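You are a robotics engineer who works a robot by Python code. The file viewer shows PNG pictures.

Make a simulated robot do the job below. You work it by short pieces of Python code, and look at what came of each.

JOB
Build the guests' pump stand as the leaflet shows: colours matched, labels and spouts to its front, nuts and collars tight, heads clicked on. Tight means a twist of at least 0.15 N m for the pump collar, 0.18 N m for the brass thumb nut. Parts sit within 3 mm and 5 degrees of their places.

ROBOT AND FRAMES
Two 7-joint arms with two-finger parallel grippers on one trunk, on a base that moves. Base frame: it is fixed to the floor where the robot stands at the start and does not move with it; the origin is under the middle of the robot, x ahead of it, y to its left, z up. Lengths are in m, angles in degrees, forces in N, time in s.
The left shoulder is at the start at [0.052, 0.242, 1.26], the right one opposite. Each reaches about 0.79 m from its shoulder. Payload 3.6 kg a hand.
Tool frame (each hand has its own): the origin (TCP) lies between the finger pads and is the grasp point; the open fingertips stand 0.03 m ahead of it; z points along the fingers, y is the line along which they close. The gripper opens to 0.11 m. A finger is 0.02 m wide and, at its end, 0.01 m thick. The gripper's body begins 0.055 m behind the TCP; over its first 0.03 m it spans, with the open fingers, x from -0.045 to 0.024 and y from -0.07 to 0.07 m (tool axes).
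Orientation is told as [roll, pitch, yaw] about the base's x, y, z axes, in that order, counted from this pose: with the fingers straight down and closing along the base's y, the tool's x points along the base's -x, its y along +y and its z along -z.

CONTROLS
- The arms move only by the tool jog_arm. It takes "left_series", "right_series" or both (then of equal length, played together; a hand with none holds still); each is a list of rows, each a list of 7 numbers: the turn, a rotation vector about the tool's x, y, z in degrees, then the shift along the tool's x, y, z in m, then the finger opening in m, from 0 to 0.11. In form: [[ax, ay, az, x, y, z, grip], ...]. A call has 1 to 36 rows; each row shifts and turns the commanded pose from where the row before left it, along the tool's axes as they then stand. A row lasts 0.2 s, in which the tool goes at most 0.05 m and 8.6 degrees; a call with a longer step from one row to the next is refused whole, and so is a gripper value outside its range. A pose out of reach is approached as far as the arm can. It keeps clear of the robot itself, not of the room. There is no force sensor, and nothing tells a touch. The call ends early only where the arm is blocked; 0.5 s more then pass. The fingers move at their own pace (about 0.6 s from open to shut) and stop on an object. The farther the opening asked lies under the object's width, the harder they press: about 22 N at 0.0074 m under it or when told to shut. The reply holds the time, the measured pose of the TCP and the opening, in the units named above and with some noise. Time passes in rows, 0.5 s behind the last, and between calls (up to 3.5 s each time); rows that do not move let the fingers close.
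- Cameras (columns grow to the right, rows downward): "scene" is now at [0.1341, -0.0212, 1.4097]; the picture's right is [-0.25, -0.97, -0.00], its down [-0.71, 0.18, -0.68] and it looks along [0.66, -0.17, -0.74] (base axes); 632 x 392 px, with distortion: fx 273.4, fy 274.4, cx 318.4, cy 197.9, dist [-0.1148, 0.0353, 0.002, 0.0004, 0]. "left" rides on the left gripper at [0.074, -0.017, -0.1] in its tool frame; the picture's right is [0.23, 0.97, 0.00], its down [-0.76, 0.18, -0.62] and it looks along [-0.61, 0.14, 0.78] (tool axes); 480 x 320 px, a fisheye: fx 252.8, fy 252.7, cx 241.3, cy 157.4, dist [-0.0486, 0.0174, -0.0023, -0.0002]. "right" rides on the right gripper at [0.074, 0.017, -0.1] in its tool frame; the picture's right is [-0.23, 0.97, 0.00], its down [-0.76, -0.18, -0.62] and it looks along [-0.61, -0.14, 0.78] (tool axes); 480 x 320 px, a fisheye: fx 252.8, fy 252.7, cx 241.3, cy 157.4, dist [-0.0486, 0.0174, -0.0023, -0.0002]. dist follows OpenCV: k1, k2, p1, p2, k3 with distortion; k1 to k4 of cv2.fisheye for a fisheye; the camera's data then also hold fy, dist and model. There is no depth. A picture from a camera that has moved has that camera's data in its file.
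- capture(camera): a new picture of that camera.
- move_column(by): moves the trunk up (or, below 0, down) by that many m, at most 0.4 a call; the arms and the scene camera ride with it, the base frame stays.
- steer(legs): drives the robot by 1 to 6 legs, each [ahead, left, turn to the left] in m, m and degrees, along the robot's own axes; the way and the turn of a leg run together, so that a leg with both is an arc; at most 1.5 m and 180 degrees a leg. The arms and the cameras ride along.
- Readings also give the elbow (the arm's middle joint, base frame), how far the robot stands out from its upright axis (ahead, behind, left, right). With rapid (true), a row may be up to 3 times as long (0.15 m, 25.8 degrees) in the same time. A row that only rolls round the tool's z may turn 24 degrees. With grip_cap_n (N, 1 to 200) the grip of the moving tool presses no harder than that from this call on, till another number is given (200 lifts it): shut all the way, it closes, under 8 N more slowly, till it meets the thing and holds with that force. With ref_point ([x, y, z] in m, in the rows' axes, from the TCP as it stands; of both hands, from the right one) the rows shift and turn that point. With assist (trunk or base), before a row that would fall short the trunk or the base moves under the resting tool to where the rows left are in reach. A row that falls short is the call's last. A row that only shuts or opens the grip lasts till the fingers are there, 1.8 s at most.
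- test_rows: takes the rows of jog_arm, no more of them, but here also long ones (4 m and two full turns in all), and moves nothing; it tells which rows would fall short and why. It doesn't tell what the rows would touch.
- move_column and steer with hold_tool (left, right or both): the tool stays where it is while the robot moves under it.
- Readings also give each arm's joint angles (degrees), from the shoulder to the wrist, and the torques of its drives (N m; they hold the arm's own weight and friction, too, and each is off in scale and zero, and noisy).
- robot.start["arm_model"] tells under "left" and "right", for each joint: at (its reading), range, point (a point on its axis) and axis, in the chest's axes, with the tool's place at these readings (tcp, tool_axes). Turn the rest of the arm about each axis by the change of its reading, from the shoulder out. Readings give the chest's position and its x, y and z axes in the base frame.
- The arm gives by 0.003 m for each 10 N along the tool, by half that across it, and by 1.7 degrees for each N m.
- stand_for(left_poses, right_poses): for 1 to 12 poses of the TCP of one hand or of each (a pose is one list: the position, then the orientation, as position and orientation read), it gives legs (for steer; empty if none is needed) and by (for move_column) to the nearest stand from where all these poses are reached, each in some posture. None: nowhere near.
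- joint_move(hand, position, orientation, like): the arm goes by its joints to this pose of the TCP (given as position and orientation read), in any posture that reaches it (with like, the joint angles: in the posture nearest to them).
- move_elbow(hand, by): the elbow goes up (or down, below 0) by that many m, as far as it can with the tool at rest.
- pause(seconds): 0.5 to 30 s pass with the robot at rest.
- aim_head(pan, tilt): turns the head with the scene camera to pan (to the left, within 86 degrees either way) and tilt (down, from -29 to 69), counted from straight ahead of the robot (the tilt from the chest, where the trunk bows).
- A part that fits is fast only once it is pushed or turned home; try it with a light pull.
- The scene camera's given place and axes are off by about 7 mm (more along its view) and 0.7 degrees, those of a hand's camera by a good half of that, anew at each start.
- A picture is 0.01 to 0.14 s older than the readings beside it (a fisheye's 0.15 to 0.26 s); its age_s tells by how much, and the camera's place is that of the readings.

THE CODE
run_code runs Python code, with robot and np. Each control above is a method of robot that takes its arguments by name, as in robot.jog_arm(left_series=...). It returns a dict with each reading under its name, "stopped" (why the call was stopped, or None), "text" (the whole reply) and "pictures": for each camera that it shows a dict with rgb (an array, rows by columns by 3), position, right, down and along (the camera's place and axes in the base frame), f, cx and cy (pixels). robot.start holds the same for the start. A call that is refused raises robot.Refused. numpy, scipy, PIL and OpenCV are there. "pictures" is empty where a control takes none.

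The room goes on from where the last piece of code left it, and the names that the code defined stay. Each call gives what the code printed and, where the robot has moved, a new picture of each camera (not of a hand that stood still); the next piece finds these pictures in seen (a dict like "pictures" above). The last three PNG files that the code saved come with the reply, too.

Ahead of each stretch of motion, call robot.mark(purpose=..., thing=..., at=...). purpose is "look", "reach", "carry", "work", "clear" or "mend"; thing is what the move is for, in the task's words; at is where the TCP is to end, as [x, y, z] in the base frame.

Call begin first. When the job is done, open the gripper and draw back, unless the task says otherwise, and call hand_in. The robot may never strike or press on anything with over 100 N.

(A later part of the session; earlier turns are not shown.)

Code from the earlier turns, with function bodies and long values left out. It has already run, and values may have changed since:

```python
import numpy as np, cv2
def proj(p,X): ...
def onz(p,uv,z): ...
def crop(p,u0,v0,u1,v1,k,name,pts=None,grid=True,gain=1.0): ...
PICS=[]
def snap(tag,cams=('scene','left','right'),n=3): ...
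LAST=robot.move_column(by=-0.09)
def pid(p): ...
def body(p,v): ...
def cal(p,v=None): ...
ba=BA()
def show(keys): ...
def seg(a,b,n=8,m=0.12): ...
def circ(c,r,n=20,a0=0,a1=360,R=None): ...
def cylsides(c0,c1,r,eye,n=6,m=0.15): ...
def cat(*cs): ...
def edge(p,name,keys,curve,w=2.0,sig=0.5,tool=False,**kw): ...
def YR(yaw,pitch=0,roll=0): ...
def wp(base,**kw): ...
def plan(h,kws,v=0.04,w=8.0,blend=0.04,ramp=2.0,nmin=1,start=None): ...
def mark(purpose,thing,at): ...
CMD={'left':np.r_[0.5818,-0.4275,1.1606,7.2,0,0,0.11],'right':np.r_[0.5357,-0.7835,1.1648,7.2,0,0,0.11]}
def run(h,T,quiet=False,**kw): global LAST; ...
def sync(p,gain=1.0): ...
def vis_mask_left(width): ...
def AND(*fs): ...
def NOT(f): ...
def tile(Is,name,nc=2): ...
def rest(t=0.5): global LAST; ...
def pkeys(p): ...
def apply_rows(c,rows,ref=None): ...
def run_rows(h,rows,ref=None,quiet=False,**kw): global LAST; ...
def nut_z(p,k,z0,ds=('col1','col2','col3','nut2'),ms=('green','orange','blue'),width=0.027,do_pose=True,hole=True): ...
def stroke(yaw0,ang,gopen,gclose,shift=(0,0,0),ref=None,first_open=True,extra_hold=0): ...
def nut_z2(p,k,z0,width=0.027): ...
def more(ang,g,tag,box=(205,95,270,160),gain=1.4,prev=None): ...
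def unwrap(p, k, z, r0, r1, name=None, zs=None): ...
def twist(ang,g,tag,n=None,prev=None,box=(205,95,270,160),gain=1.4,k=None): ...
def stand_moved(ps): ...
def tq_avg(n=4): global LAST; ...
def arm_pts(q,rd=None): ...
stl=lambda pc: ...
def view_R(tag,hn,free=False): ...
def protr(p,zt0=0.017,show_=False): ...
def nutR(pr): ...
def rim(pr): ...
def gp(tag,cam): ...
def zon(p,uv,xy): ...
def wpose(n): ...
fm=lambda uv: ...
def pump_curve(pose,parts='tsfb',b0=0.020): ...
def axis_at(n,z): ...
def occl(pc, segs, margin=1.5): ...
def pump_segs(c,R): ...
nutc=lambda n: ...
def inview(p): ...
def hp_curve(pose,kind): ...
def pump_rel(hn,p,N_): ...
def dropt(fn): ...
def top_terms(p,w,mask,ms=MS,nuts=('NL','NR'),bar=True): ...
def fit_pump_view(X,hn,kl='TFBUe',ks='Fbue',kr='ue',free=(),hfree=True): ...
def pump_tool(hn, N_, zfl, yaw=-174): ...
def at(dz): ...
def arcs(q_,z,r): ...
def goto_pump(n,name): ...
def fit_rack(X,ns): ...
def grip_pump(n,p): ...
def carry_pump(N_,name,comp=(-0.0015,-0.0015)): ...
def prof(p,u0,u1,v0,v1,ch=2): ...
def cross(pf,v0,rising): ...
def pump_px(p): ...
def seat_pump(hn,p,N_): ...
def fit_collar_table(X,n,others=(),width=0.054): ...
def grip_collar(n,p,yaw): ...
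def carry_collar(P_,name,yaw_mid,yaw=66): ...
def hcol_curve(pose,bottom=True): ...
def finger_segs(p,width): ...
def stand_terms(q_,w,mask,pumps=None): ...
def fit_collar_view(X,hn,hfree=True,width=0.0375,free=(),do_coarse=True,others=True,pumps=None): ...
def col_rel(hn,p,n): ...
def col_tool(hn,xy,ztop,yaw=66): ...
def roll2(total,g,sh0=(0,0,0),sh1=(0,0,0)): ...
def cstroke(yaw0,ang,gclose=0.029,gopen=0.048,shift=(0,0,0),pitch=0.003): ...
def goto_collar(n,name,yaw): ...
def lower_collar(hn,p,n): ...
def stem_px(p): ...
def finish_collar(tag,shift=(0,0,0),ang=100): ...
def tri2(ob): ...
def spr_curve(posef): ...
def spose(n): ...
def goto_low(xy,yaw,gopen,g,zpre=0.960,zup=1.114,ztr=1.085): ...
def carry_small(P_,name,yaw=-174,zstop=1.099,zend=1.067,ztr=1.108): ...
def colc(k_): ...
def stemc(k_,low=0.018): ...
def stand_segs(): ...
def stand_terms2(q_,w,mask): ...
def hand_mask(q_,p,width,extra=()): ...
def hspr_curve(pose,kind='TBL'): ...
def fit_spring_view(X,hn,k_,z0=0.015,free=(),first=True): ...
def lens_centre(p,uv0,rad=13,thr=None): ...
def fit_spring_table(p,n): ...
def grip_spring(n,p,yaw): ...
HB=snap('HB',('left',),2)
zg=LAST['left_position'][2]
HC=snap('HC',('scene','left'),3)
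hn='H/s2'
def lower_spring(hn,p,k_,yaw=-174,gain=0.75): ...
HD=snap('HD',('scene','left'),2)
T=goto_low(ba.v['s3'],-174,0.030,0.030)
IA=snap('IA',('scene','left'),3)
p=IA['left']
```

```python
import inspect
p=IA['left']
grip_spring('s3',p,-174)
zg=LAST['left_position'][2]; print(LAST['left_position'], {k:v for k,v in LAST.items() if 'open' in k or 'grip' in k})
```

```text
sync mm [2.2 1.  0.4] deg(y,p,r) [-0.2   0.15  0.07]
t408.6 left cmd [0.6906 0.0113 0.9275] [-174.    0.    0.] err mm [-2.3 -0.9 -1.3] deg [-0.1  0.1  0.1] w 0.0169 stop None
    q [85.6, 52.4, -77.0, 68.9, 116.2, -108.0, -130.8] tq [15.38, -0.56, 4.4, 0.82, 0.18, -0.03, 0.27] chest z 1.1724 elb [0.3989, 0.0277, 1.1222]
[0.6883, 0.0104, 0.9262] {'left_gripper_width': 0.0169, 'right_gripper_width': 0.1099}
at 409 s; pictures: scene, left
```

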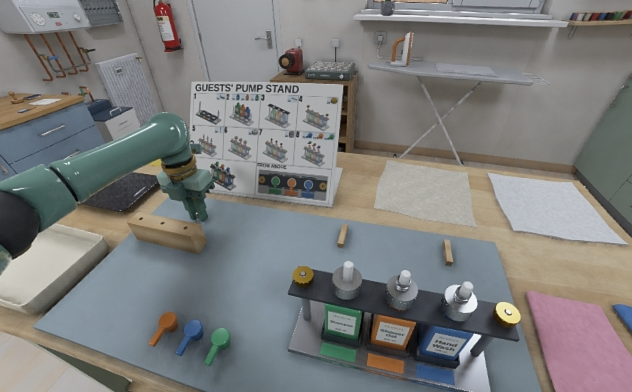

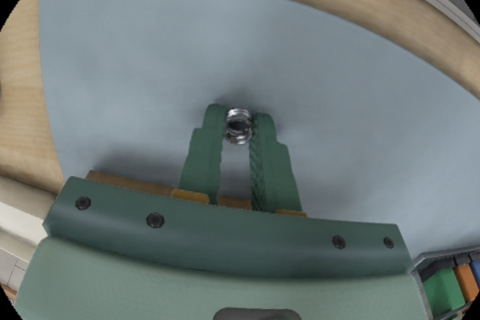

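```python
T=carry_small(ba.v['TG'],'third spring',zstop=1.101); run('left',T); rest()
X=snap('IC',('scene','left'),3)
hn='H/s3'; fit_spring_view(X,hn,'G',z0=zg+0.001-0.9098)
```

```text
17 every row is in reach
t412.4 left cmd [ 0.5483 -0.3938  1.101 ] [-174.    0.    0.] err mm [-0.4 -0.2  0.3] deg [-0.1  0.1  0.1] w 0.0169 stop None
    q [119.5, 20.7, -88.7, 111.6, 146.6, -110.5, -53.9] tq [12.36, -1.91, 4.93, -2.34, -0.02, 0.07, 0.24] chest z 1.1761 elb [0.4899, -0.1131, 1.2803]
t412.9 left cmd [ 0.5483 -0.3938  1.101 ] [-174.    0.    0.] err mm [-0.3  0.   0.3] deg [-0.1  0.1  0.1] w 0.0169 stop None
    q [119.4, 20.7, -88.7, 111.6, 146.6, -110.5, -54.0] tq [12.73, -1.92, 4.62, -2.54, 0.03, 0.02, 0.25] chest z 1.1761 elb [0.4899, -0.1131, 1.2803]
coarse H/s3 [1.3]
coarse n/IC:left [ 1. -2.  1.]
n/IC:left [-0.0331 -0.1456  0.0619] [ 0.559  -1.7712  0.8316] +- [0.06 0.08 0.04] [0.1 0.1 0.1]
n/IC:scene [-0.0615  0.028  -0.0165] [ 0.4336 -0.1975  0.7825] +- [0.05 0.06 0.05] [0.4 0.4 0.3]
H/s3 deg [ 0.04 -0.16  0.  ] mm [ 1.61  0.27 17.05]
spring bottom - stem top mm [ 1.22 -1.62  7.4 ] tilt [0.06 0.16]
at 413 s; pictures: scene, left, a.png
```

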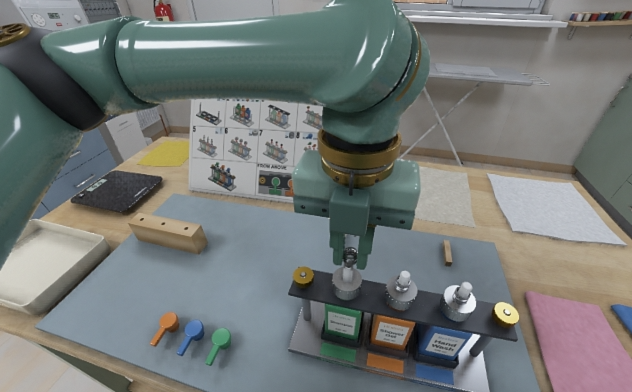

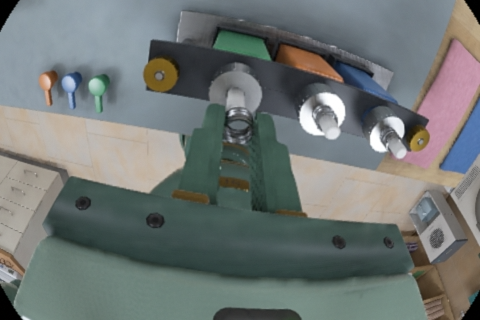

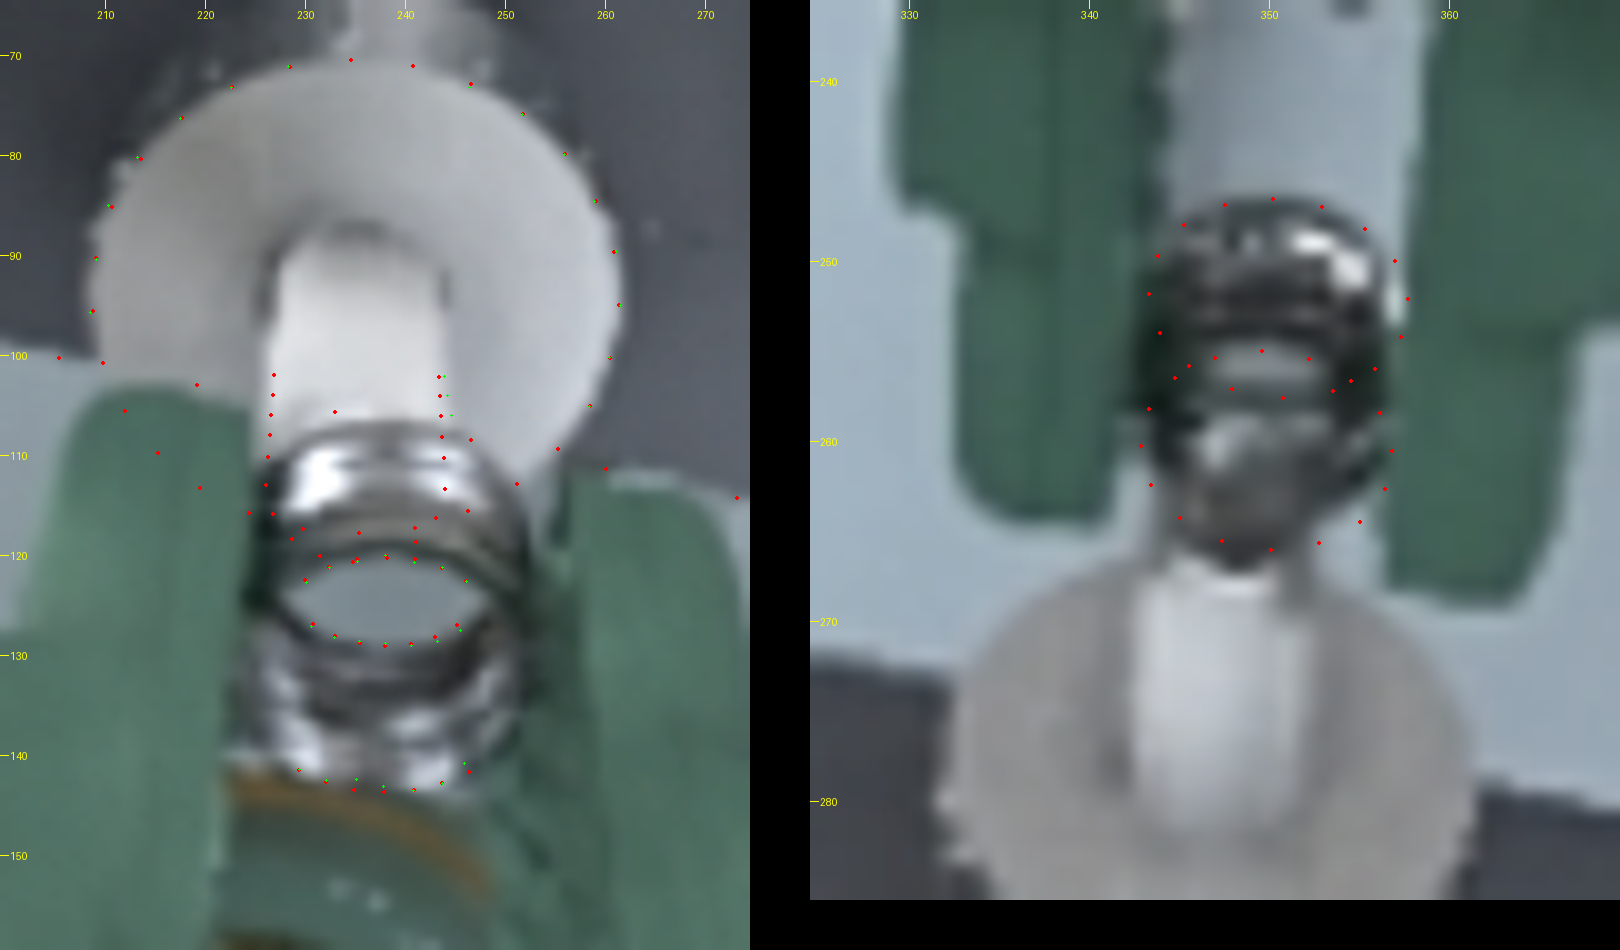

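```python
lower_spring(hn,X['left'],'G')
X=snap('ID',('scene','left'),3)
tile([crop(X['scene'],320,240,480,330,8,None,gain=1.2),crop(X['left'],200,65,275,160,8,None,gain=1.2)],'a.png',2)
```

```text
sync mm [-0.4 -1.4  1.2] deg(y,p,r) [0.22 0.08 0.11]
t414.1 left cmd [ 0.5467 -0.3937  1.0889] [-174.    0.    0.] err mm [-0.2  0.5 -1.3] deg [-0.1  0.1  0.1] w 0.0169 stop None
    q [117.6, 21.1, -89.3, 112.9, 144.0, -109.5, -53.8] tq [12.42, -1.95, 4.89, -2.3, 0.02, 0.05, 0.3] chest z 1.1761 elb [0.4929, -0.1069, 1.2696]
t415.3 left cmd [ 0.5467 -0.3937  1.0691] [-174.    0.    0.] err mm [-0.5  1.4 -0.5] deg [-0.1  0.1  0.1] w 0.0169 stop None
    q [115.0, 21.1, -90.0, 113.9, 140.6, -108.2, -53.6] tq [12.26, -1.78, 4.89, -2.31, -0.29, 0.02, 0.25] chest z 1.1761 elb [0.4956, -0.1078, 1.2514]
t415.8 left cmd [ 0.5467 -0.3937  1.0691] [-174.    0.    0.] err mm [-0.5  1.4 -0.6] deg [-0.1  0.2  0.1] w 0.0169 stop None
    q [115.0, 21.1, -90.1, 113.9, 140.6, -108.2, -53.6] tq [12.94, -2.13, 4.82, -2.28, -0.26, -0.04, 0.27] chest z 1.1761 elb [0.4956, -0.1078, 1.2514]
at 416 s; pictures: scene, left, b.png, a.png
```

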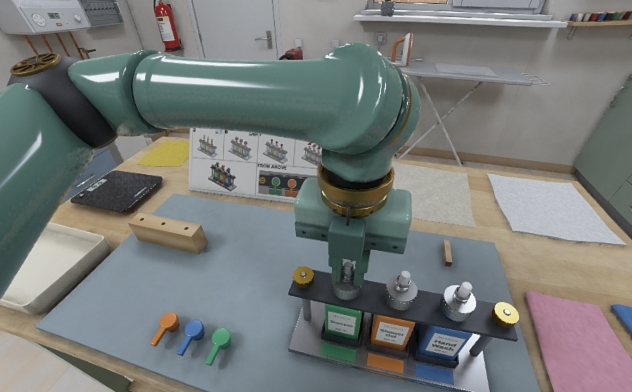

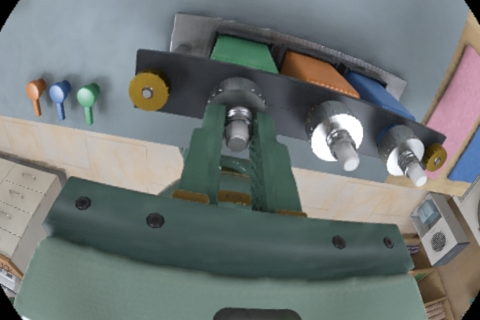

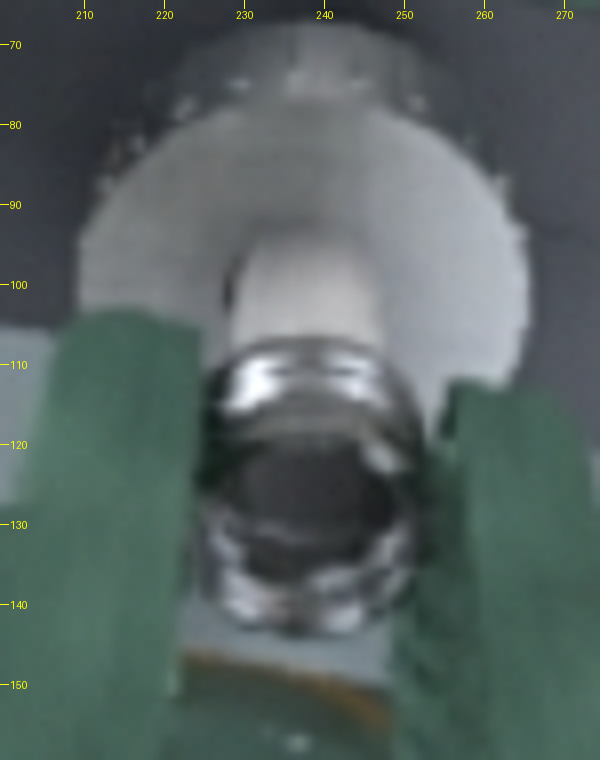

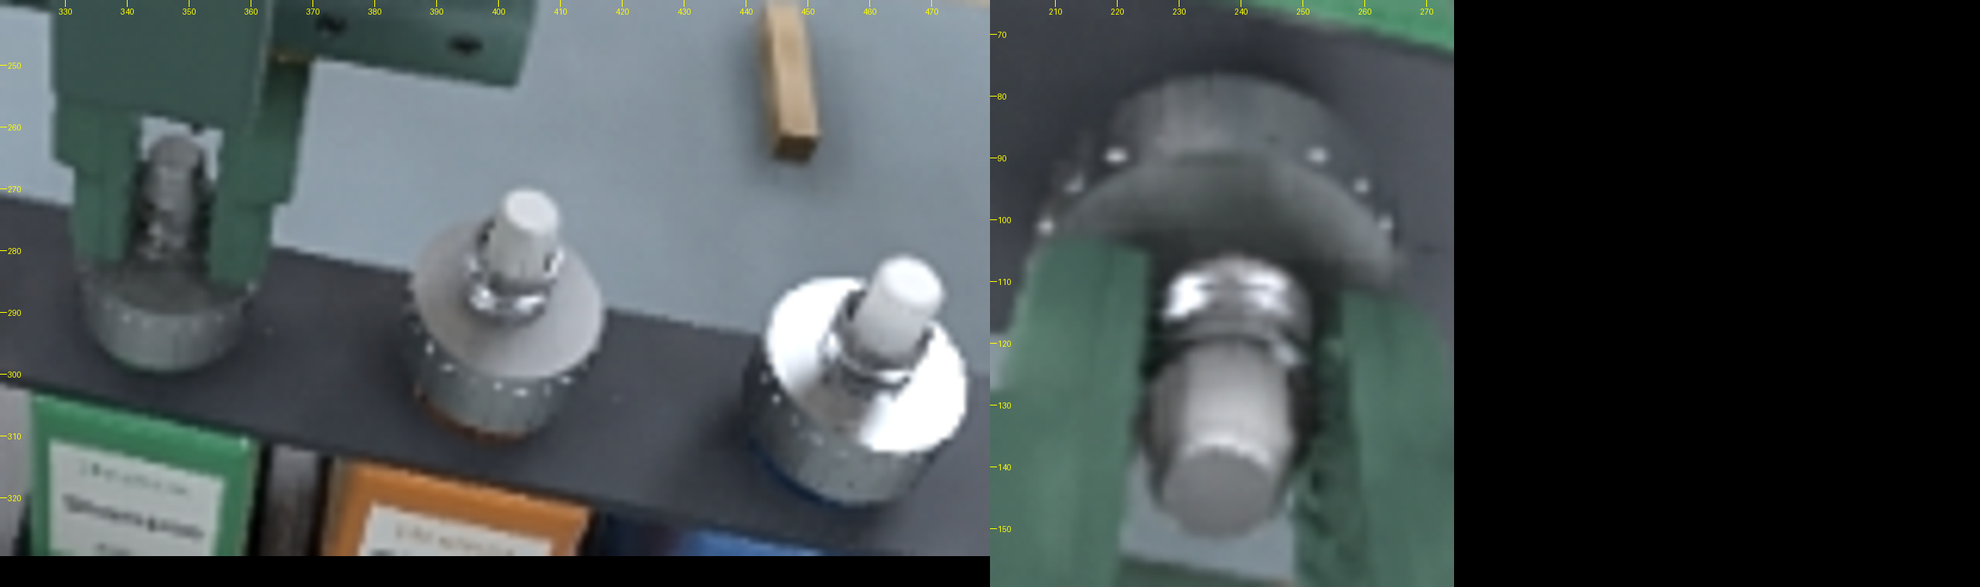

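```python
SPR=['B','O','G']
print(ba.v['hO'],ba.v['hB'],ba.v['hG'])
res=[]
for key,p_ in PICS.items():
    try:
        pc=cal(p_)
    except Exception as e:
        continue
    c=np.r_[ba.v['hB'][:2],0.916]
    uv=proj(pc,c)[0]; d=np.linalg.norm(c-pc['position'])
    H,W=p_['rgb'].shape[:2]
    if np.all(np.isfinite(uv)) and 20<uv[0]<W-20 and 15<uv[1]<H-15 and (c-pc['position'])@pc['along']>0:
        el=np.degrees(np.arcsin((pc['position'][2]-0.916)/d)); az=np.degrees(np.arctan2(*(pc['position']-c)[[1,0]]))
        res.append((d,key,uv.round(0),round(el),round(az)))
res.sort(key=lambda r:r[0])
for r in res[:45]: print(round(r[0],3),r[1:])
```

```text
[ 0.4499 -0.1226  0.9163] [ 0.4552 -0.1718  0.916 ] [ 0.4603 -0.2214  0.9157]
Traceback (most recent call last):
  File "code179", line 4, in <module>
    for key,p_ in PICS.items():
                  ^^^^^^^^^^
AttributeError: 'list' object has no attribute 'items'
at 416 s; pictures: none, as the robot has not moved
```

```python
print(type(PICS[0]), PICS[0].keys() if hasattr(PICS[0],'keys') else PICS[0])
res=[]
for p_ in PICS:
    try:
        pc=cal(p_)
    except Exception as e:
        continue
    c=np.r_[ba.v['hB'][:2],0.916]
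    uv=proj(pc,c)[0]; d=np.linalg.norm(c-pc['position'])
    H,W=p_['rgb'].shape[:2]
    if np.all(np.isfinite(uv)) and 20<uv[0]<W-20 and 15<uv[1]<H-15 and (c-pc['position'])@pc['along']>0:
        el=np.degrees(np.arcsin((pc['position'][2]-0.916)/d)); az=np.degrees(np.arctan2(*(pc['position']-c)[[1,0]]))
        res.append((d,pid(p_),uv.round(0),round(el),round(az)))
res.sort(key=lambda r:r[0])
for r in res[:45]: print(round(r[0],3),r[1:])
```

```text
<class 'dict'> dict_keys(['position', 'right', 'down', 'along', 'f', 'cx', 'cy', 'fy', 'dist', 'model', 'age_s', 'rgb', 'spread', 'cam', 'tag', 'rd', 'b0'])
0.182 ('FB:left', array([114., 188.]), 37, 85)
0.207 ('FA:left', array([128., 157.]), 45, 85)
0.24 ('AA:left', array([432., 196.]), 27, -109)
0.25 ('Z:left', array([420., 177.]), 33, -110)
0.257 ('HA:left', array([ 30., 139.]), 34, 44)
0.299 ('GB:left', array([ 94., 258.]), 21, -17)
0.301 ('AH:left', array([403.,  90.]), 48, -84)
0.307 ('P:left', array([281., 155.]), 51, -33)
0.311 ('GA:left', array([104., 232.]), 28, -17)
0.312 ('AP:left', array([ 87., 122.]), 46, -42)
0.315 ('AM:left', array([ 88., 122.]), 46, -42)
0.324 ('FI1:left', array([38., 27.]), 46, -49)
0.324 ('AF:left', array([368., 149.]), 45, -79)
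0.327 ('AE:left', array([366., 146.]), 45, -78)
0.331 ('AD:left', array([365., 144.]), 46, -78)
0.331 ('AI:left', array([129., 169.]), 43, -48)
0.334 ('AQ:left', array([145., 179.]), 42, -50)
0.334 ('AC:left', array([364., 142.]), 46, -78)
0.335 ('AO:left', array([323., 185.]), 42, -73)
0.338 ('R1:left', array([309., 191.]), 42, -71)
0.34 ('AB:left', array([361., 139.]), 47, -79)
0.341 ('AR:left', array([181., 197.]), 41, -55)
0.342 ('AJ:left', array([287., 199.]), 41, -68)
0.342 ('AK:left', array([284., 201.]), 41, -68)
0.343 ('AN:left', array([193., 201.]), 41, -57)
0.344 ('AS:left', array([230., 205.]), 41, -61)
0.344 ('R0:left', array([231., 203.]), 41, -61)
0.344 ('AG:left', array([216., 204.]), 41, -59)
0.345 ('FI2:left', array([46., 97.]), 42, -50)
0.354 ('CB:left', array([296., 211.]), 38, 35)
0.358 ('CM:left', array([55., 97.]), 44, -51)
0.359 ('ID:left', array([57., 92.]), 45, -50)
0.374 ('chkG:left', array([64., 87.]), 47, -50)
0.381 ('CA:left', array([293., 191.]), 42, 35)
0.384 ('CG:left', array([332., 212.]), 35, 45)
0.386 ('IC:left', array([68., 83.]), 48, -50)
0.387 ('FH:left', array([291., 219.]), 37, -72)
0.389 ('FE:left', array([329., 202.]), 38, -75)
0.39 ('FG:left', array([291., 218.]), 37, -72)
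0.392 ('CL:left', array([72., 84.]), 49, -50)
0.393 ('FD:left', array([328., 200.]), 39, -76)
0.393 ('FF:left', array([291., 217.]), 37, -72)
0.4 ('IA:left', array([304., 284.]), 21, 34)
0.404 ('CF:left', array([327., 197.]), 40, 45)
0.406 ('HD:left', array([25., 94.]), 38, -57)
at 416 s; pictures: none, as the robot has not moved
```

```python
def around(p_,c,r=40,k=8,**kw):
    u=proj(cal(p_),c)[0]; H,W=p_['rgb'].shape[:2]
    return crop(p_,max(0,int(u[0])-r),max(0,int(u[1])-r),min(W,int(u[0])+r),min(H,int(u[1])+r),k,None,**kw)
c=np.r_[ba.v['hB'][:2]-[0.01,0],0.91]
tile([around(gp(t,'left'),c,55,6,gain=1.2) for t in('FB','FA','AA','Z')]+[around(gp(t,'left'),c,55,6,gain=1.2) for t in('GB','P')],'a.png',3)
tile([crop(gp('ID','scene'),140,300,240,375,12,None,gain=1.2)],'b.png',1)
```

```text
at 416 s; pictures: a.png, b.png
```

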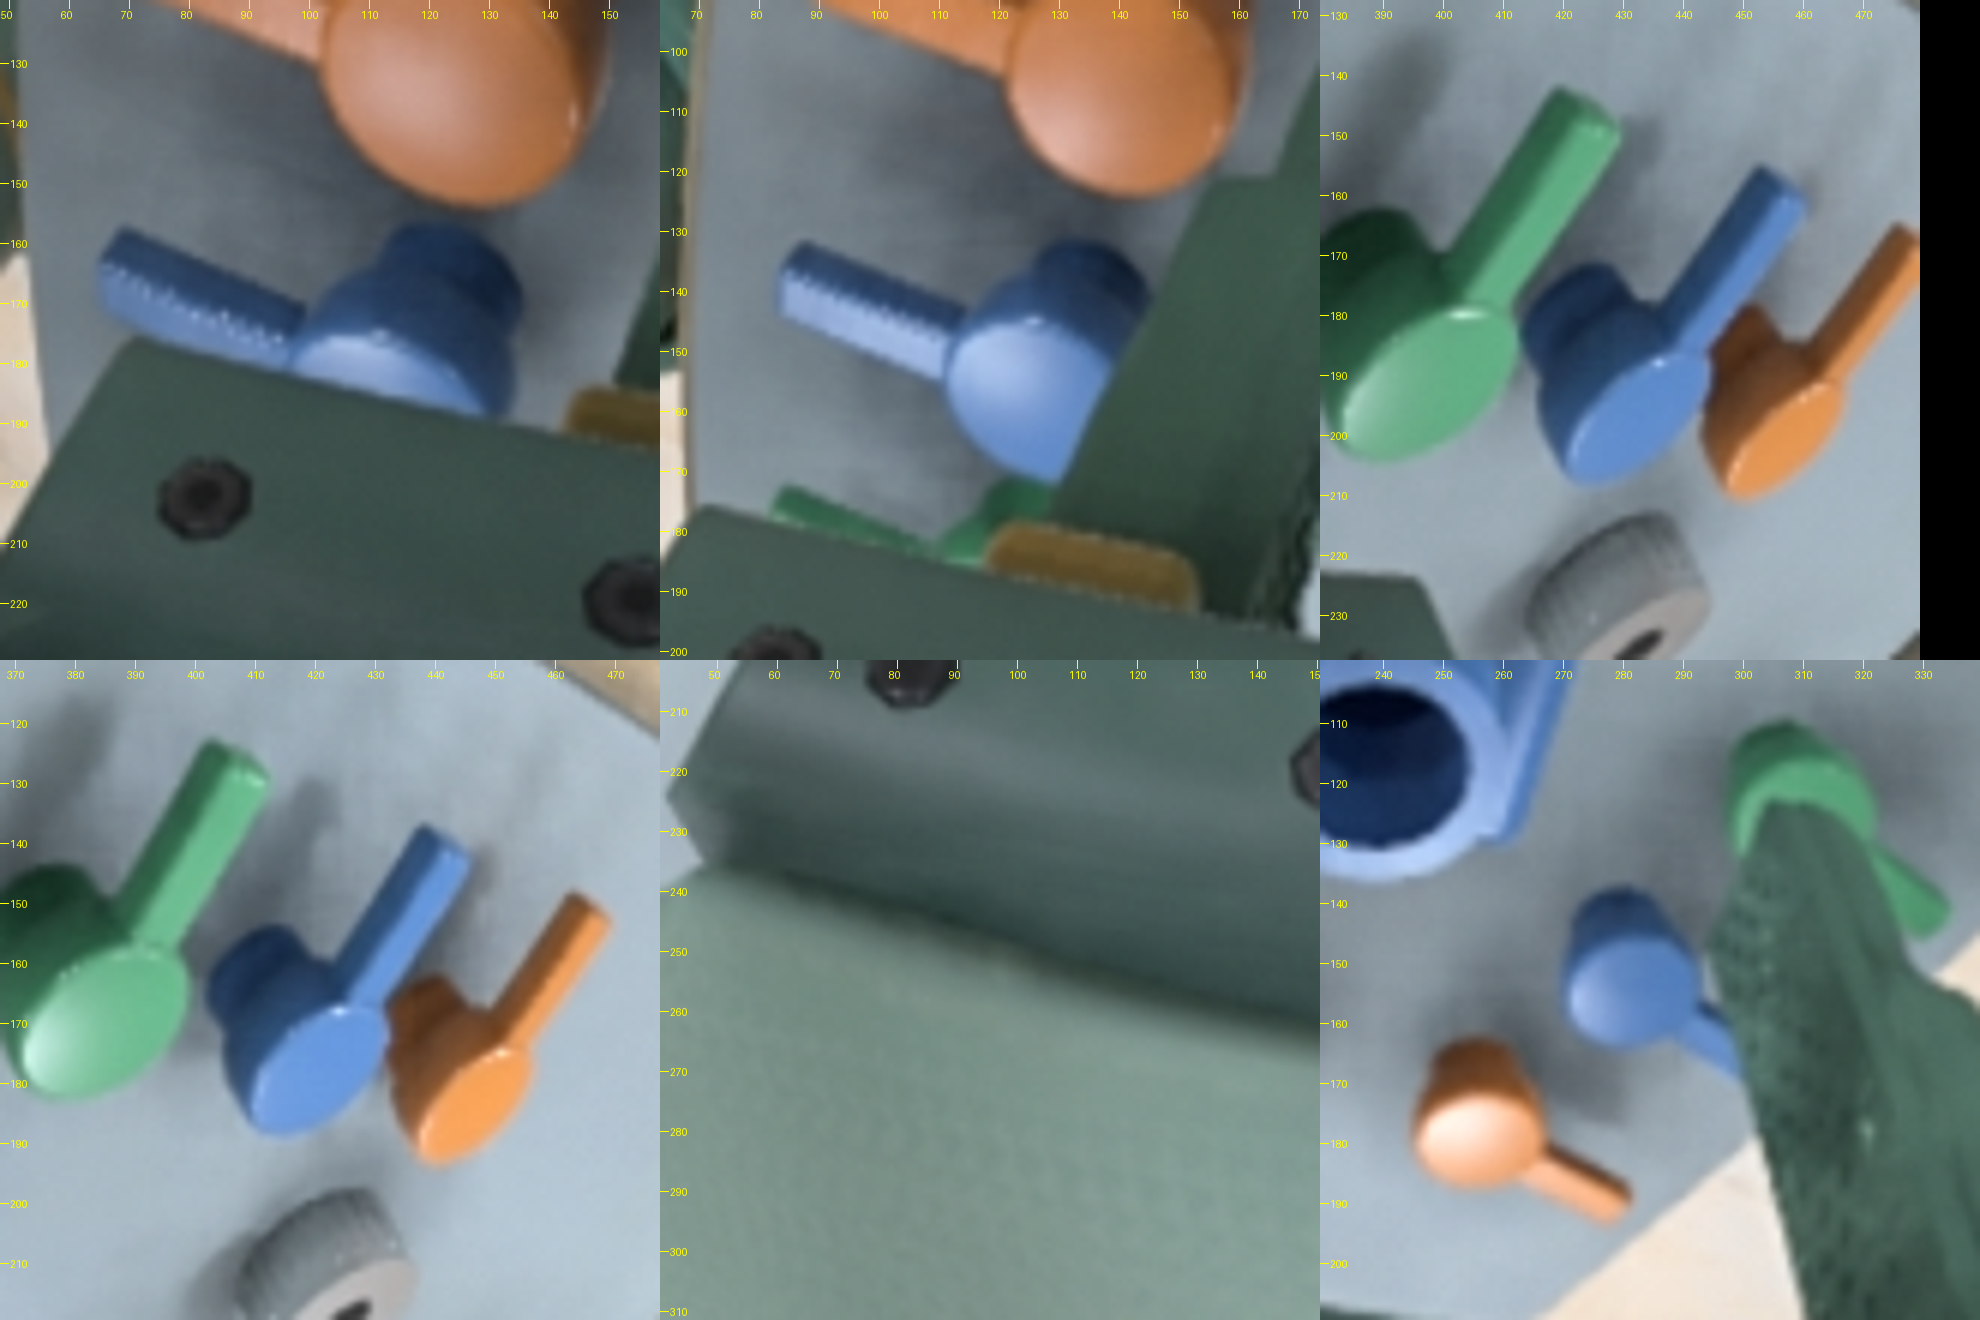

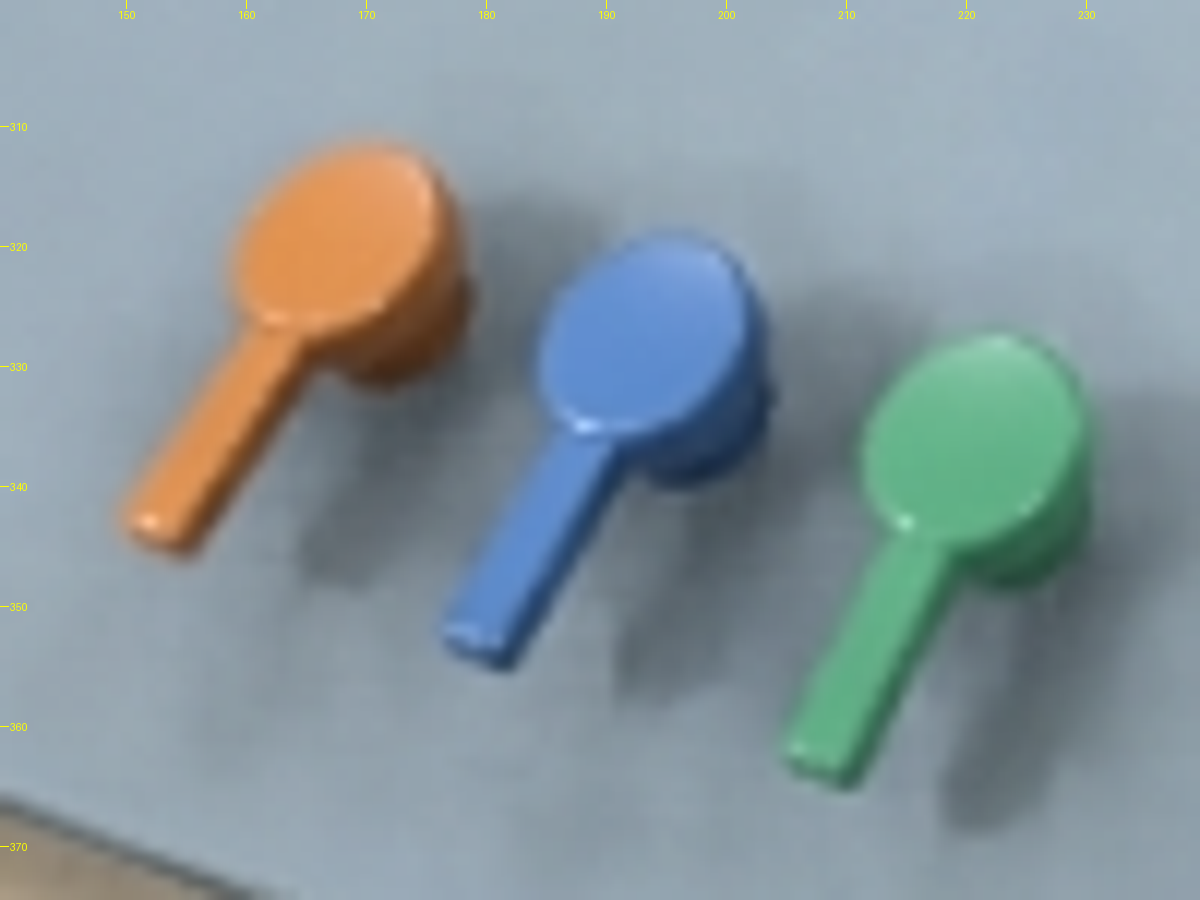

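```python
ZM=0.8938
ba.add('hdim',[0.023,0.014,0.012,0.010,0.044,0.004,0.0015,0.007],[0.003,0.002,0.003,0.002,0.005,0.002,0.002,0.003],reset=True)
for k_ in 'OBG': ba.add('hd'+k_,np.r_[ba.v['h'+k_][:2],np.radians(186)],[0.01,0.01,0.2],reset=True)
def Rz(a): return np.array([[np.cos(a),-np.sin(a),0],[np.sin(a),np.cos(a),0],[0,0,1.]])
def hpose(k_): return lambda v:(np.r_[v['hd'+k_][:2],ZM+v['hdim'][0]],Rz(v['hd'+k_][2]))
def head_parts(pose,v):
    c,R=pose(v); H,r,h,rs,L,w,d,t=v['hdim']; a=R[:,2]
    cap_=np.vstack([circ(c,r,36,R=R)[0],circ(c-a*h,r,36,R=R)[0]])
    sk=np.vstack([circ(c-a*h,rs,36,R=R)[0],circ(c-a*H,rs,36,R=R)[0]])
    sp=np.array([c+R@[x,y,z] for x in(0.010,L) for y in(-w,w) for z in(-d,-d-t)])
    return [cap_,sk,sp]
def head_curve(pose):
    def f(v,eye):
        c,R=pose(v); H,r,h,rs,L,w,d,t=v['hdim']; a=R[:,2]; o=[]
        o+=[circ(c,r,24,R=R),circ(c-a*h,r,24,R=R),circ(c-a*H,rs,20,R=R),cylsides(c,c-a*h,r,eye,n=4),cylsides(c-a*h,c-a*H,rs,eye,n=4)]
        for y in(-w,w):
            for z in(-d,-d-t): o.append(seg(c+R@[0.016,y,z],c+R@[L,y,z],7))
        for z in(-d,-d-t): o.append(seg(c+R@[L,-w,z],c+R@[L,w,z],2,0.3))
        for y in(-w,w): o.append(seg(c+R@[L,y,-d],c+R@[L,y,-d-t],2,0.3))
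        return cat(*o)
    return f
def hull_mask(pc,parts,margin):
    hs=[cv2.convexHull(proj(pc,P_).astype(np.float32))[:,0] for P_ in parts]
    def m(uv):
        uv=np.atleast_2d(uv); ok=np.ones(len(uv),bool)
        for h_ in hs: ok&=np.array([cv2.pointPolygonTest(h_,(float(a),float(b)),True)<margin for a,b in uv])
        return ok
    return m
def head_terms(q_,ks,w,mask=None,minc=8):
    pc=cal(q_)
    for k_ in ks:
        ms=[hull_mask(pc,head_parts(hpose(k_),ba.v),0.08),inview(q_)]+[hull_mask(pc,head_parts(hpose(j),ba.v),-2.0) for j in ks if j!=k_]
        if mask is not None: ms.append(mask)
        edge(q_,'hd'+k_,['hd'+k_,'hdim'],head_curve(hpose(k_)),w,mask=AND(*ms),minc=minc)
tags=['FB','FA','AA','Z','HA','ID','IC','AH','AF','FE','CB']
ims=[]
for t in tags:
    q_=gp(t,'left'); pkeys(q_); pc=cal(q_)
    pts=[]
    for k_ in 'OBG':
        P_=head_curve(hpose(k_))(ba.v,pc['position'])[0]; uv=proj(pc,P_); pts.append(uv[hull_mask(pc,head_parts(hpose(k_),ba.v),0.08)(uv)])
    print(t,q_['rd'].get('left_gripper_width'),np.round(q_['rd']['left_position'],3), q_.get('spread'))
    ims.append(around(q_,np.r_[ba.v['hB'][:2]-[0.01,0],0.91],48,5,gain=1.2,pts=np.vstack(pts)))
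tile(ims,'a.png',4)
```

```text
FB 0.0363 [ 0.506 -0.093  0.928] [0. 0. 0.]
FA 0.0542 [ 0.508 -0.092  0.963] [0. 0. 0.]
AA 0.0269 [ 0.459 -0.35   0.927] [0. 0. 0.]
Z 0.0461 [ 0.457 -0.348  0.952] [0. 0. 0.]
HA 0.0297 [ 0.633 -0.095  0.958] [0. 0. 0.]
ID 0.0169 [ 0.546 -0.392  1.068] [0. 0. 0.]
IC 0.0169 [ 0.548 -0.394  1.101] [0. 0. 0.]
AH 0.0378 [ 0.542 -0.334  1.041] [0. 0. 0.]
AF 0.0268 [ 0.542 -0.334  1.045] [0. 0. 0.]
FE 0.0363 [ 0.547 -0.393  1.057] [0. 0. 0.]
CB 0.011 [ 0.61  -0.034  1.036] [0. 0. 0.]
at 416 s; pictures: a.png
```

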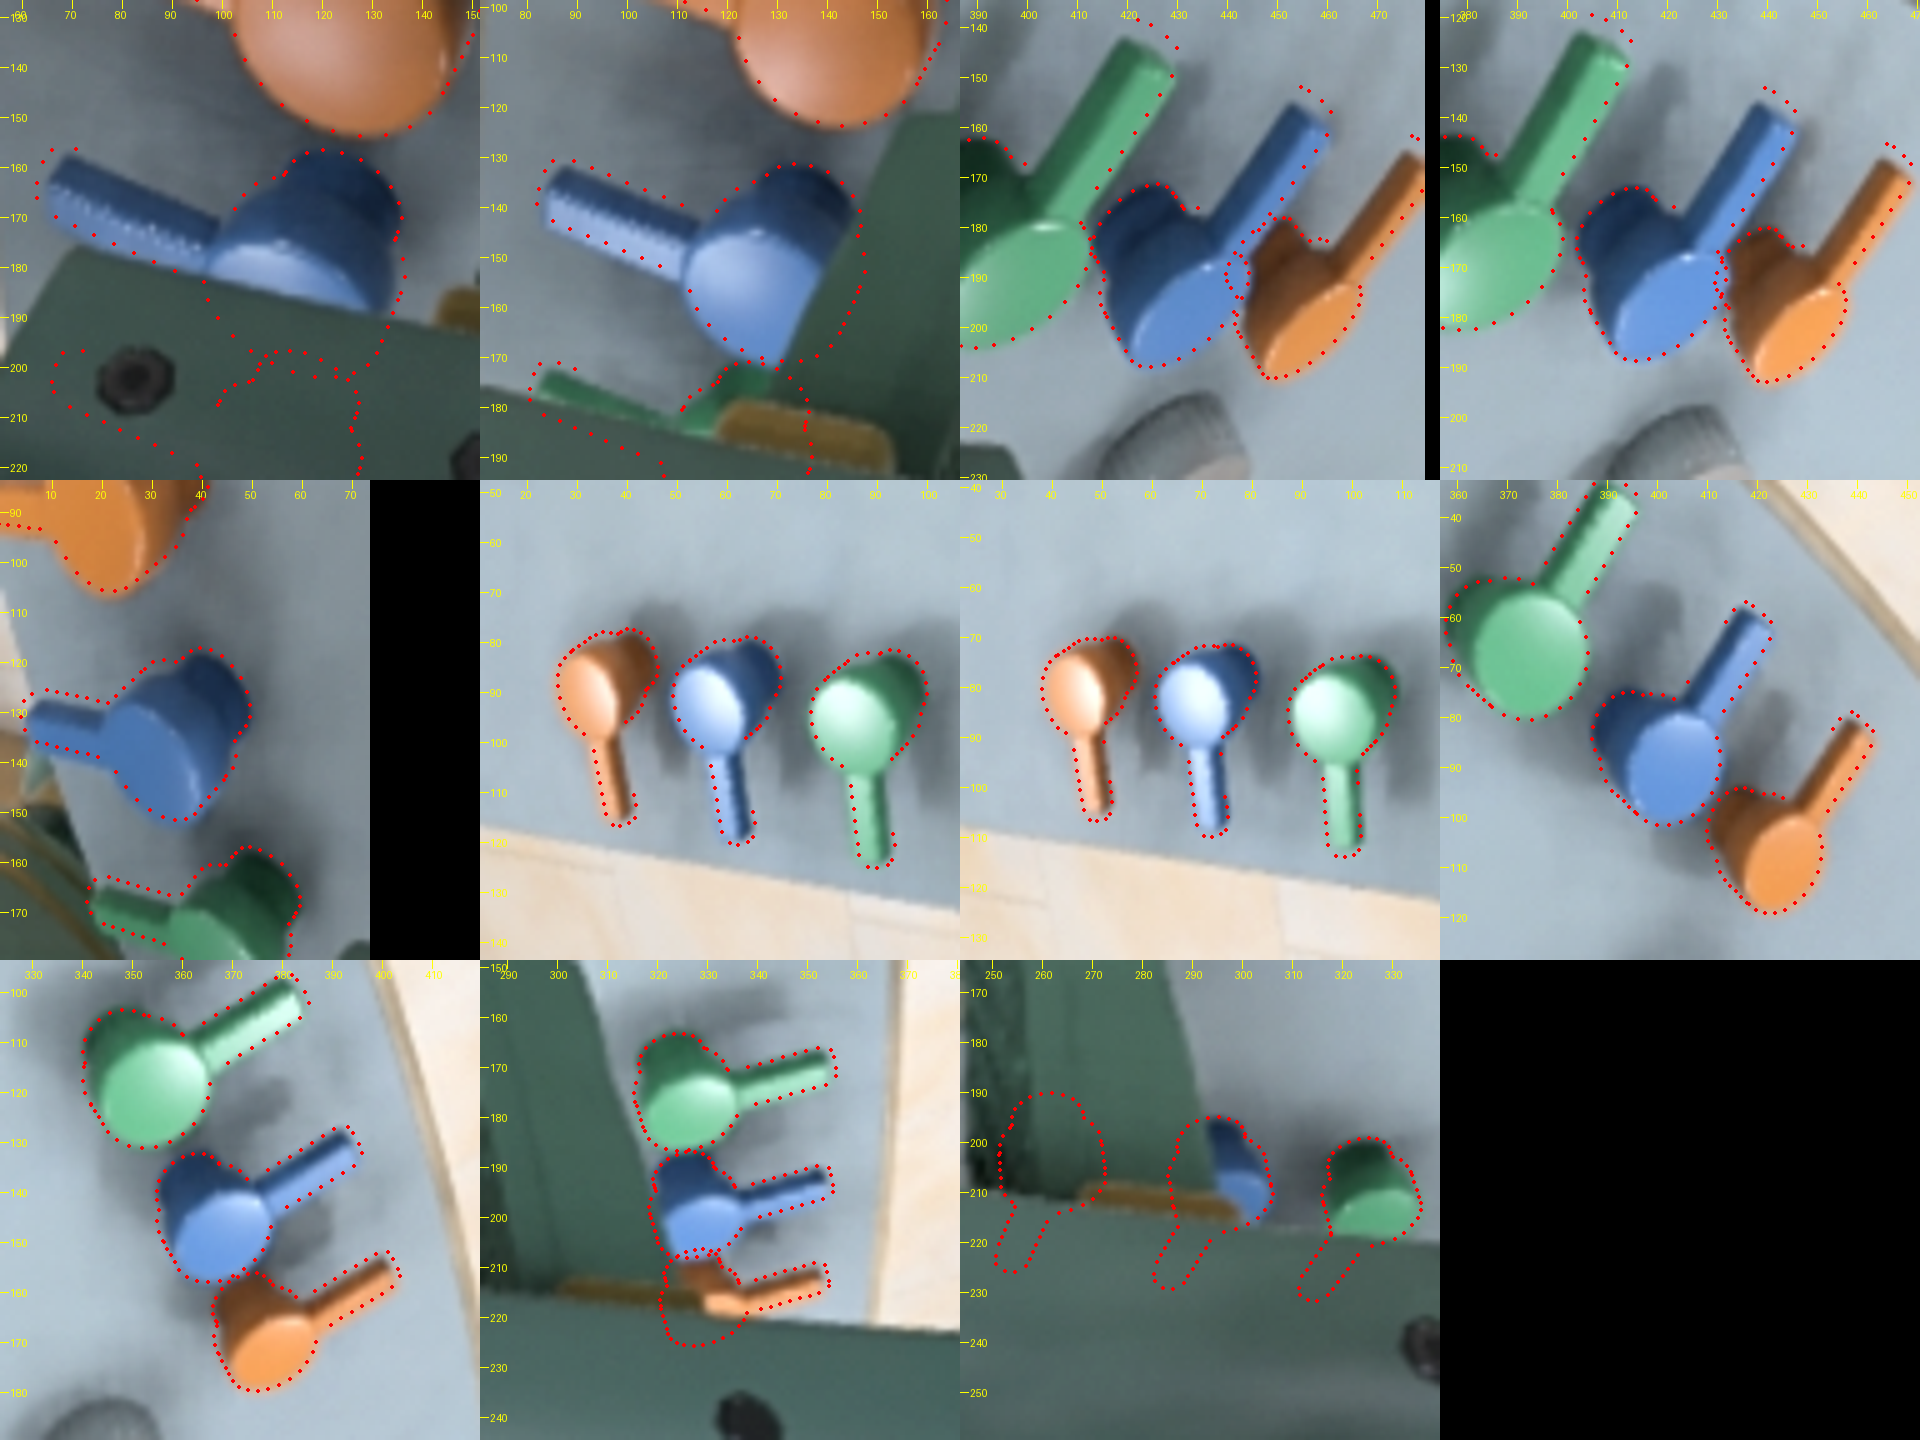

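```python
def head_terms(q_,ks,w,mask=None,minc=8):
    pc=cal(q_)
    for k_ in ks:
        ms=[hull_mask(pc,head_parts(hpose(k_),ba.v),0.35),inview(q_)]+[hull_mask(pc,head_parts(hpose(j),ba.v),-2.0) for j in ks if j!=k_]
        if mask is not None: ms.append(mask)
        edge(q_,'hd'+k_,['hd'+k_,'hdim'],head_curve(hpose(k_)),w,mask=AND(*ms),minc=minc)
HP=[gp(t,'left') for t in ['FB','FA','AA','Z','HA','ID','IC','AH','AF']]+[gp('ID','scene'),gp('IC','scene')]
fr=['hdim','hdO','hdB','hdG']+['n/'+pid(q_) for q_ in HP]
for q_ in HP: pkeys(q_)
for w in(2.5,1.8,1.3):
    for q_ in HP:
        head_terms(q_,'OBG',w,vis_mask_left(q_['rd']['left_gripper_width']) if q_['cam']=='left' else None)
    ba.solve(3,free=fr)
    print(ba.v['hdim'].round(4),[np.r_[ba.v['hd'+k_][:2].round(4),np.degrees(ba.v['hd'+k_][2]).round(1)] for k_ in 'OBG'])
show(fr)
tile([around(q_,np.r_[ba.v['hB'][:2]-[0.01,0],0.91],48,5,gain=1.2,pts=np.vstack([ (lambda uv:uv[hull_mask(cal(q_),head_parts(hpose(k_),ba.v),0.3)(uv)])(proj(cal(q_),head_curve(hpose(k_))(ba.v,cal(q_)['position'])[0])) for k_ in 'OBG'])) for q_ in HP],'a.png',4)
```

```text
[0.0229 0.0145 0.013  0.0102 0.0428 0.0052 0.0012 0.0043] [array([  0.4496,  -0.1225, 185.8   ]), array([  0.455 ,  -0.1723, 185.9   ]), array([  0.4602,  -0.2221, 186.2   ])]
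[0.0229 0.0146 0.0143 0.0102 0.0431 0.0059 0.0018 0.0034] [array([  0.4495,  -0.1226, 185.9   ]), array([  0.4549,  -0.1724, 185.7   ]), array([  0.4602,  -0.2221, 185.9   ])]
[0.0229 0.0145 0.0154 0.0101 0.0432 0.0065 0.0023 0.0024] [array([  0.4495,  -0.1226, 185.7   ]), array([  0.455 ,  -0.1724, 185.7   ]), array([  0.4602,  -0.2221, 185.5   ])]
hdim [0.0229 0.0145 0.0154 0.0101 0.0432 0.0065 0.0023 0.0024] [0.1 0.1 0.2 0.1 0.2 0.1 0.1 0.2]
hdO [ 0.4495 -0.1226  3.2411] [0.1 0.1 3.4]
hdB [ 0.455  -0.1724  3.2405] [0.1 0.1 3.5]
hdG [ 0.4602 -0.2221  3.237 ] [0.1 0.1 4. ]
n/FB:left [ 0.0026 -0.0104 -0.0067] [-0.1432 -0.1689  0.4455] +- [0.09 0.1  0.09] [0.2 0.3 0.3]
n/FA:left [-0.0746 -0.0594 -0.0866] [0.6156 0.2704 0.2768] +- [0.09 0.07 0.06] [0.1 0.1 0.2]
n/AA:left [-0.0279  0.052   0.0536] [-0.2046  0.3432  0.0698] +- [0.04 0.08 0.04] [0.1 0.2 0.1]
n/Z:left [-0.1175  0.0079 -0.0193] [ 0.2329  0.2787 -1.0541] +- [0.04 0.08 0.03] [0.1 0.1 0.1]
n/HA:left [0.0233 0.0244 0.0241] [-0.3122 -0.1836  0.3325] +- [0.09 0.09 0.08] [0.4 0.4 0.4]
n/ID:left [-0.006  -0.0335 -0.014 ] [ 0.4666 -0.188  -0.2022] +- [0.08 0.09 0.08] [0.5 0.4 0.5]
n/IC:left [ 0.09   -0.0583  0.0306] [ 0.7386 -1.8922  1.1392] +- [0.03 0.06 0.03] [0.1 0.1 0.1]
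n/AH:left [-0.0249 -0.0749  0.0546] [-0.4399 -0.4762  0.5441] +- [0.03 0.04 0.02] [0.1 0.1 0.1]
n/AF:left [ 0.0509 -0.1355 -0.0075] [-0.1215 -0.5491 -0.1403] +- [0.03 0.03 0.02] [0.1 0.1 0.1]
n/ID:scene [-0.003   0.0061  0.0429] [-0.1961 -0.1916  0.1776] +- [0.06 0.07 0.08] [0.6 0.5 0.6]
n/IC:scene [-0.0025  0.0688  0.0874] [ 0.3825 -0.8701  1.2599] +- [0.03 0.05 0.03] [0.4 0.3 0.2]
at 416 s; pictures: a.png
```

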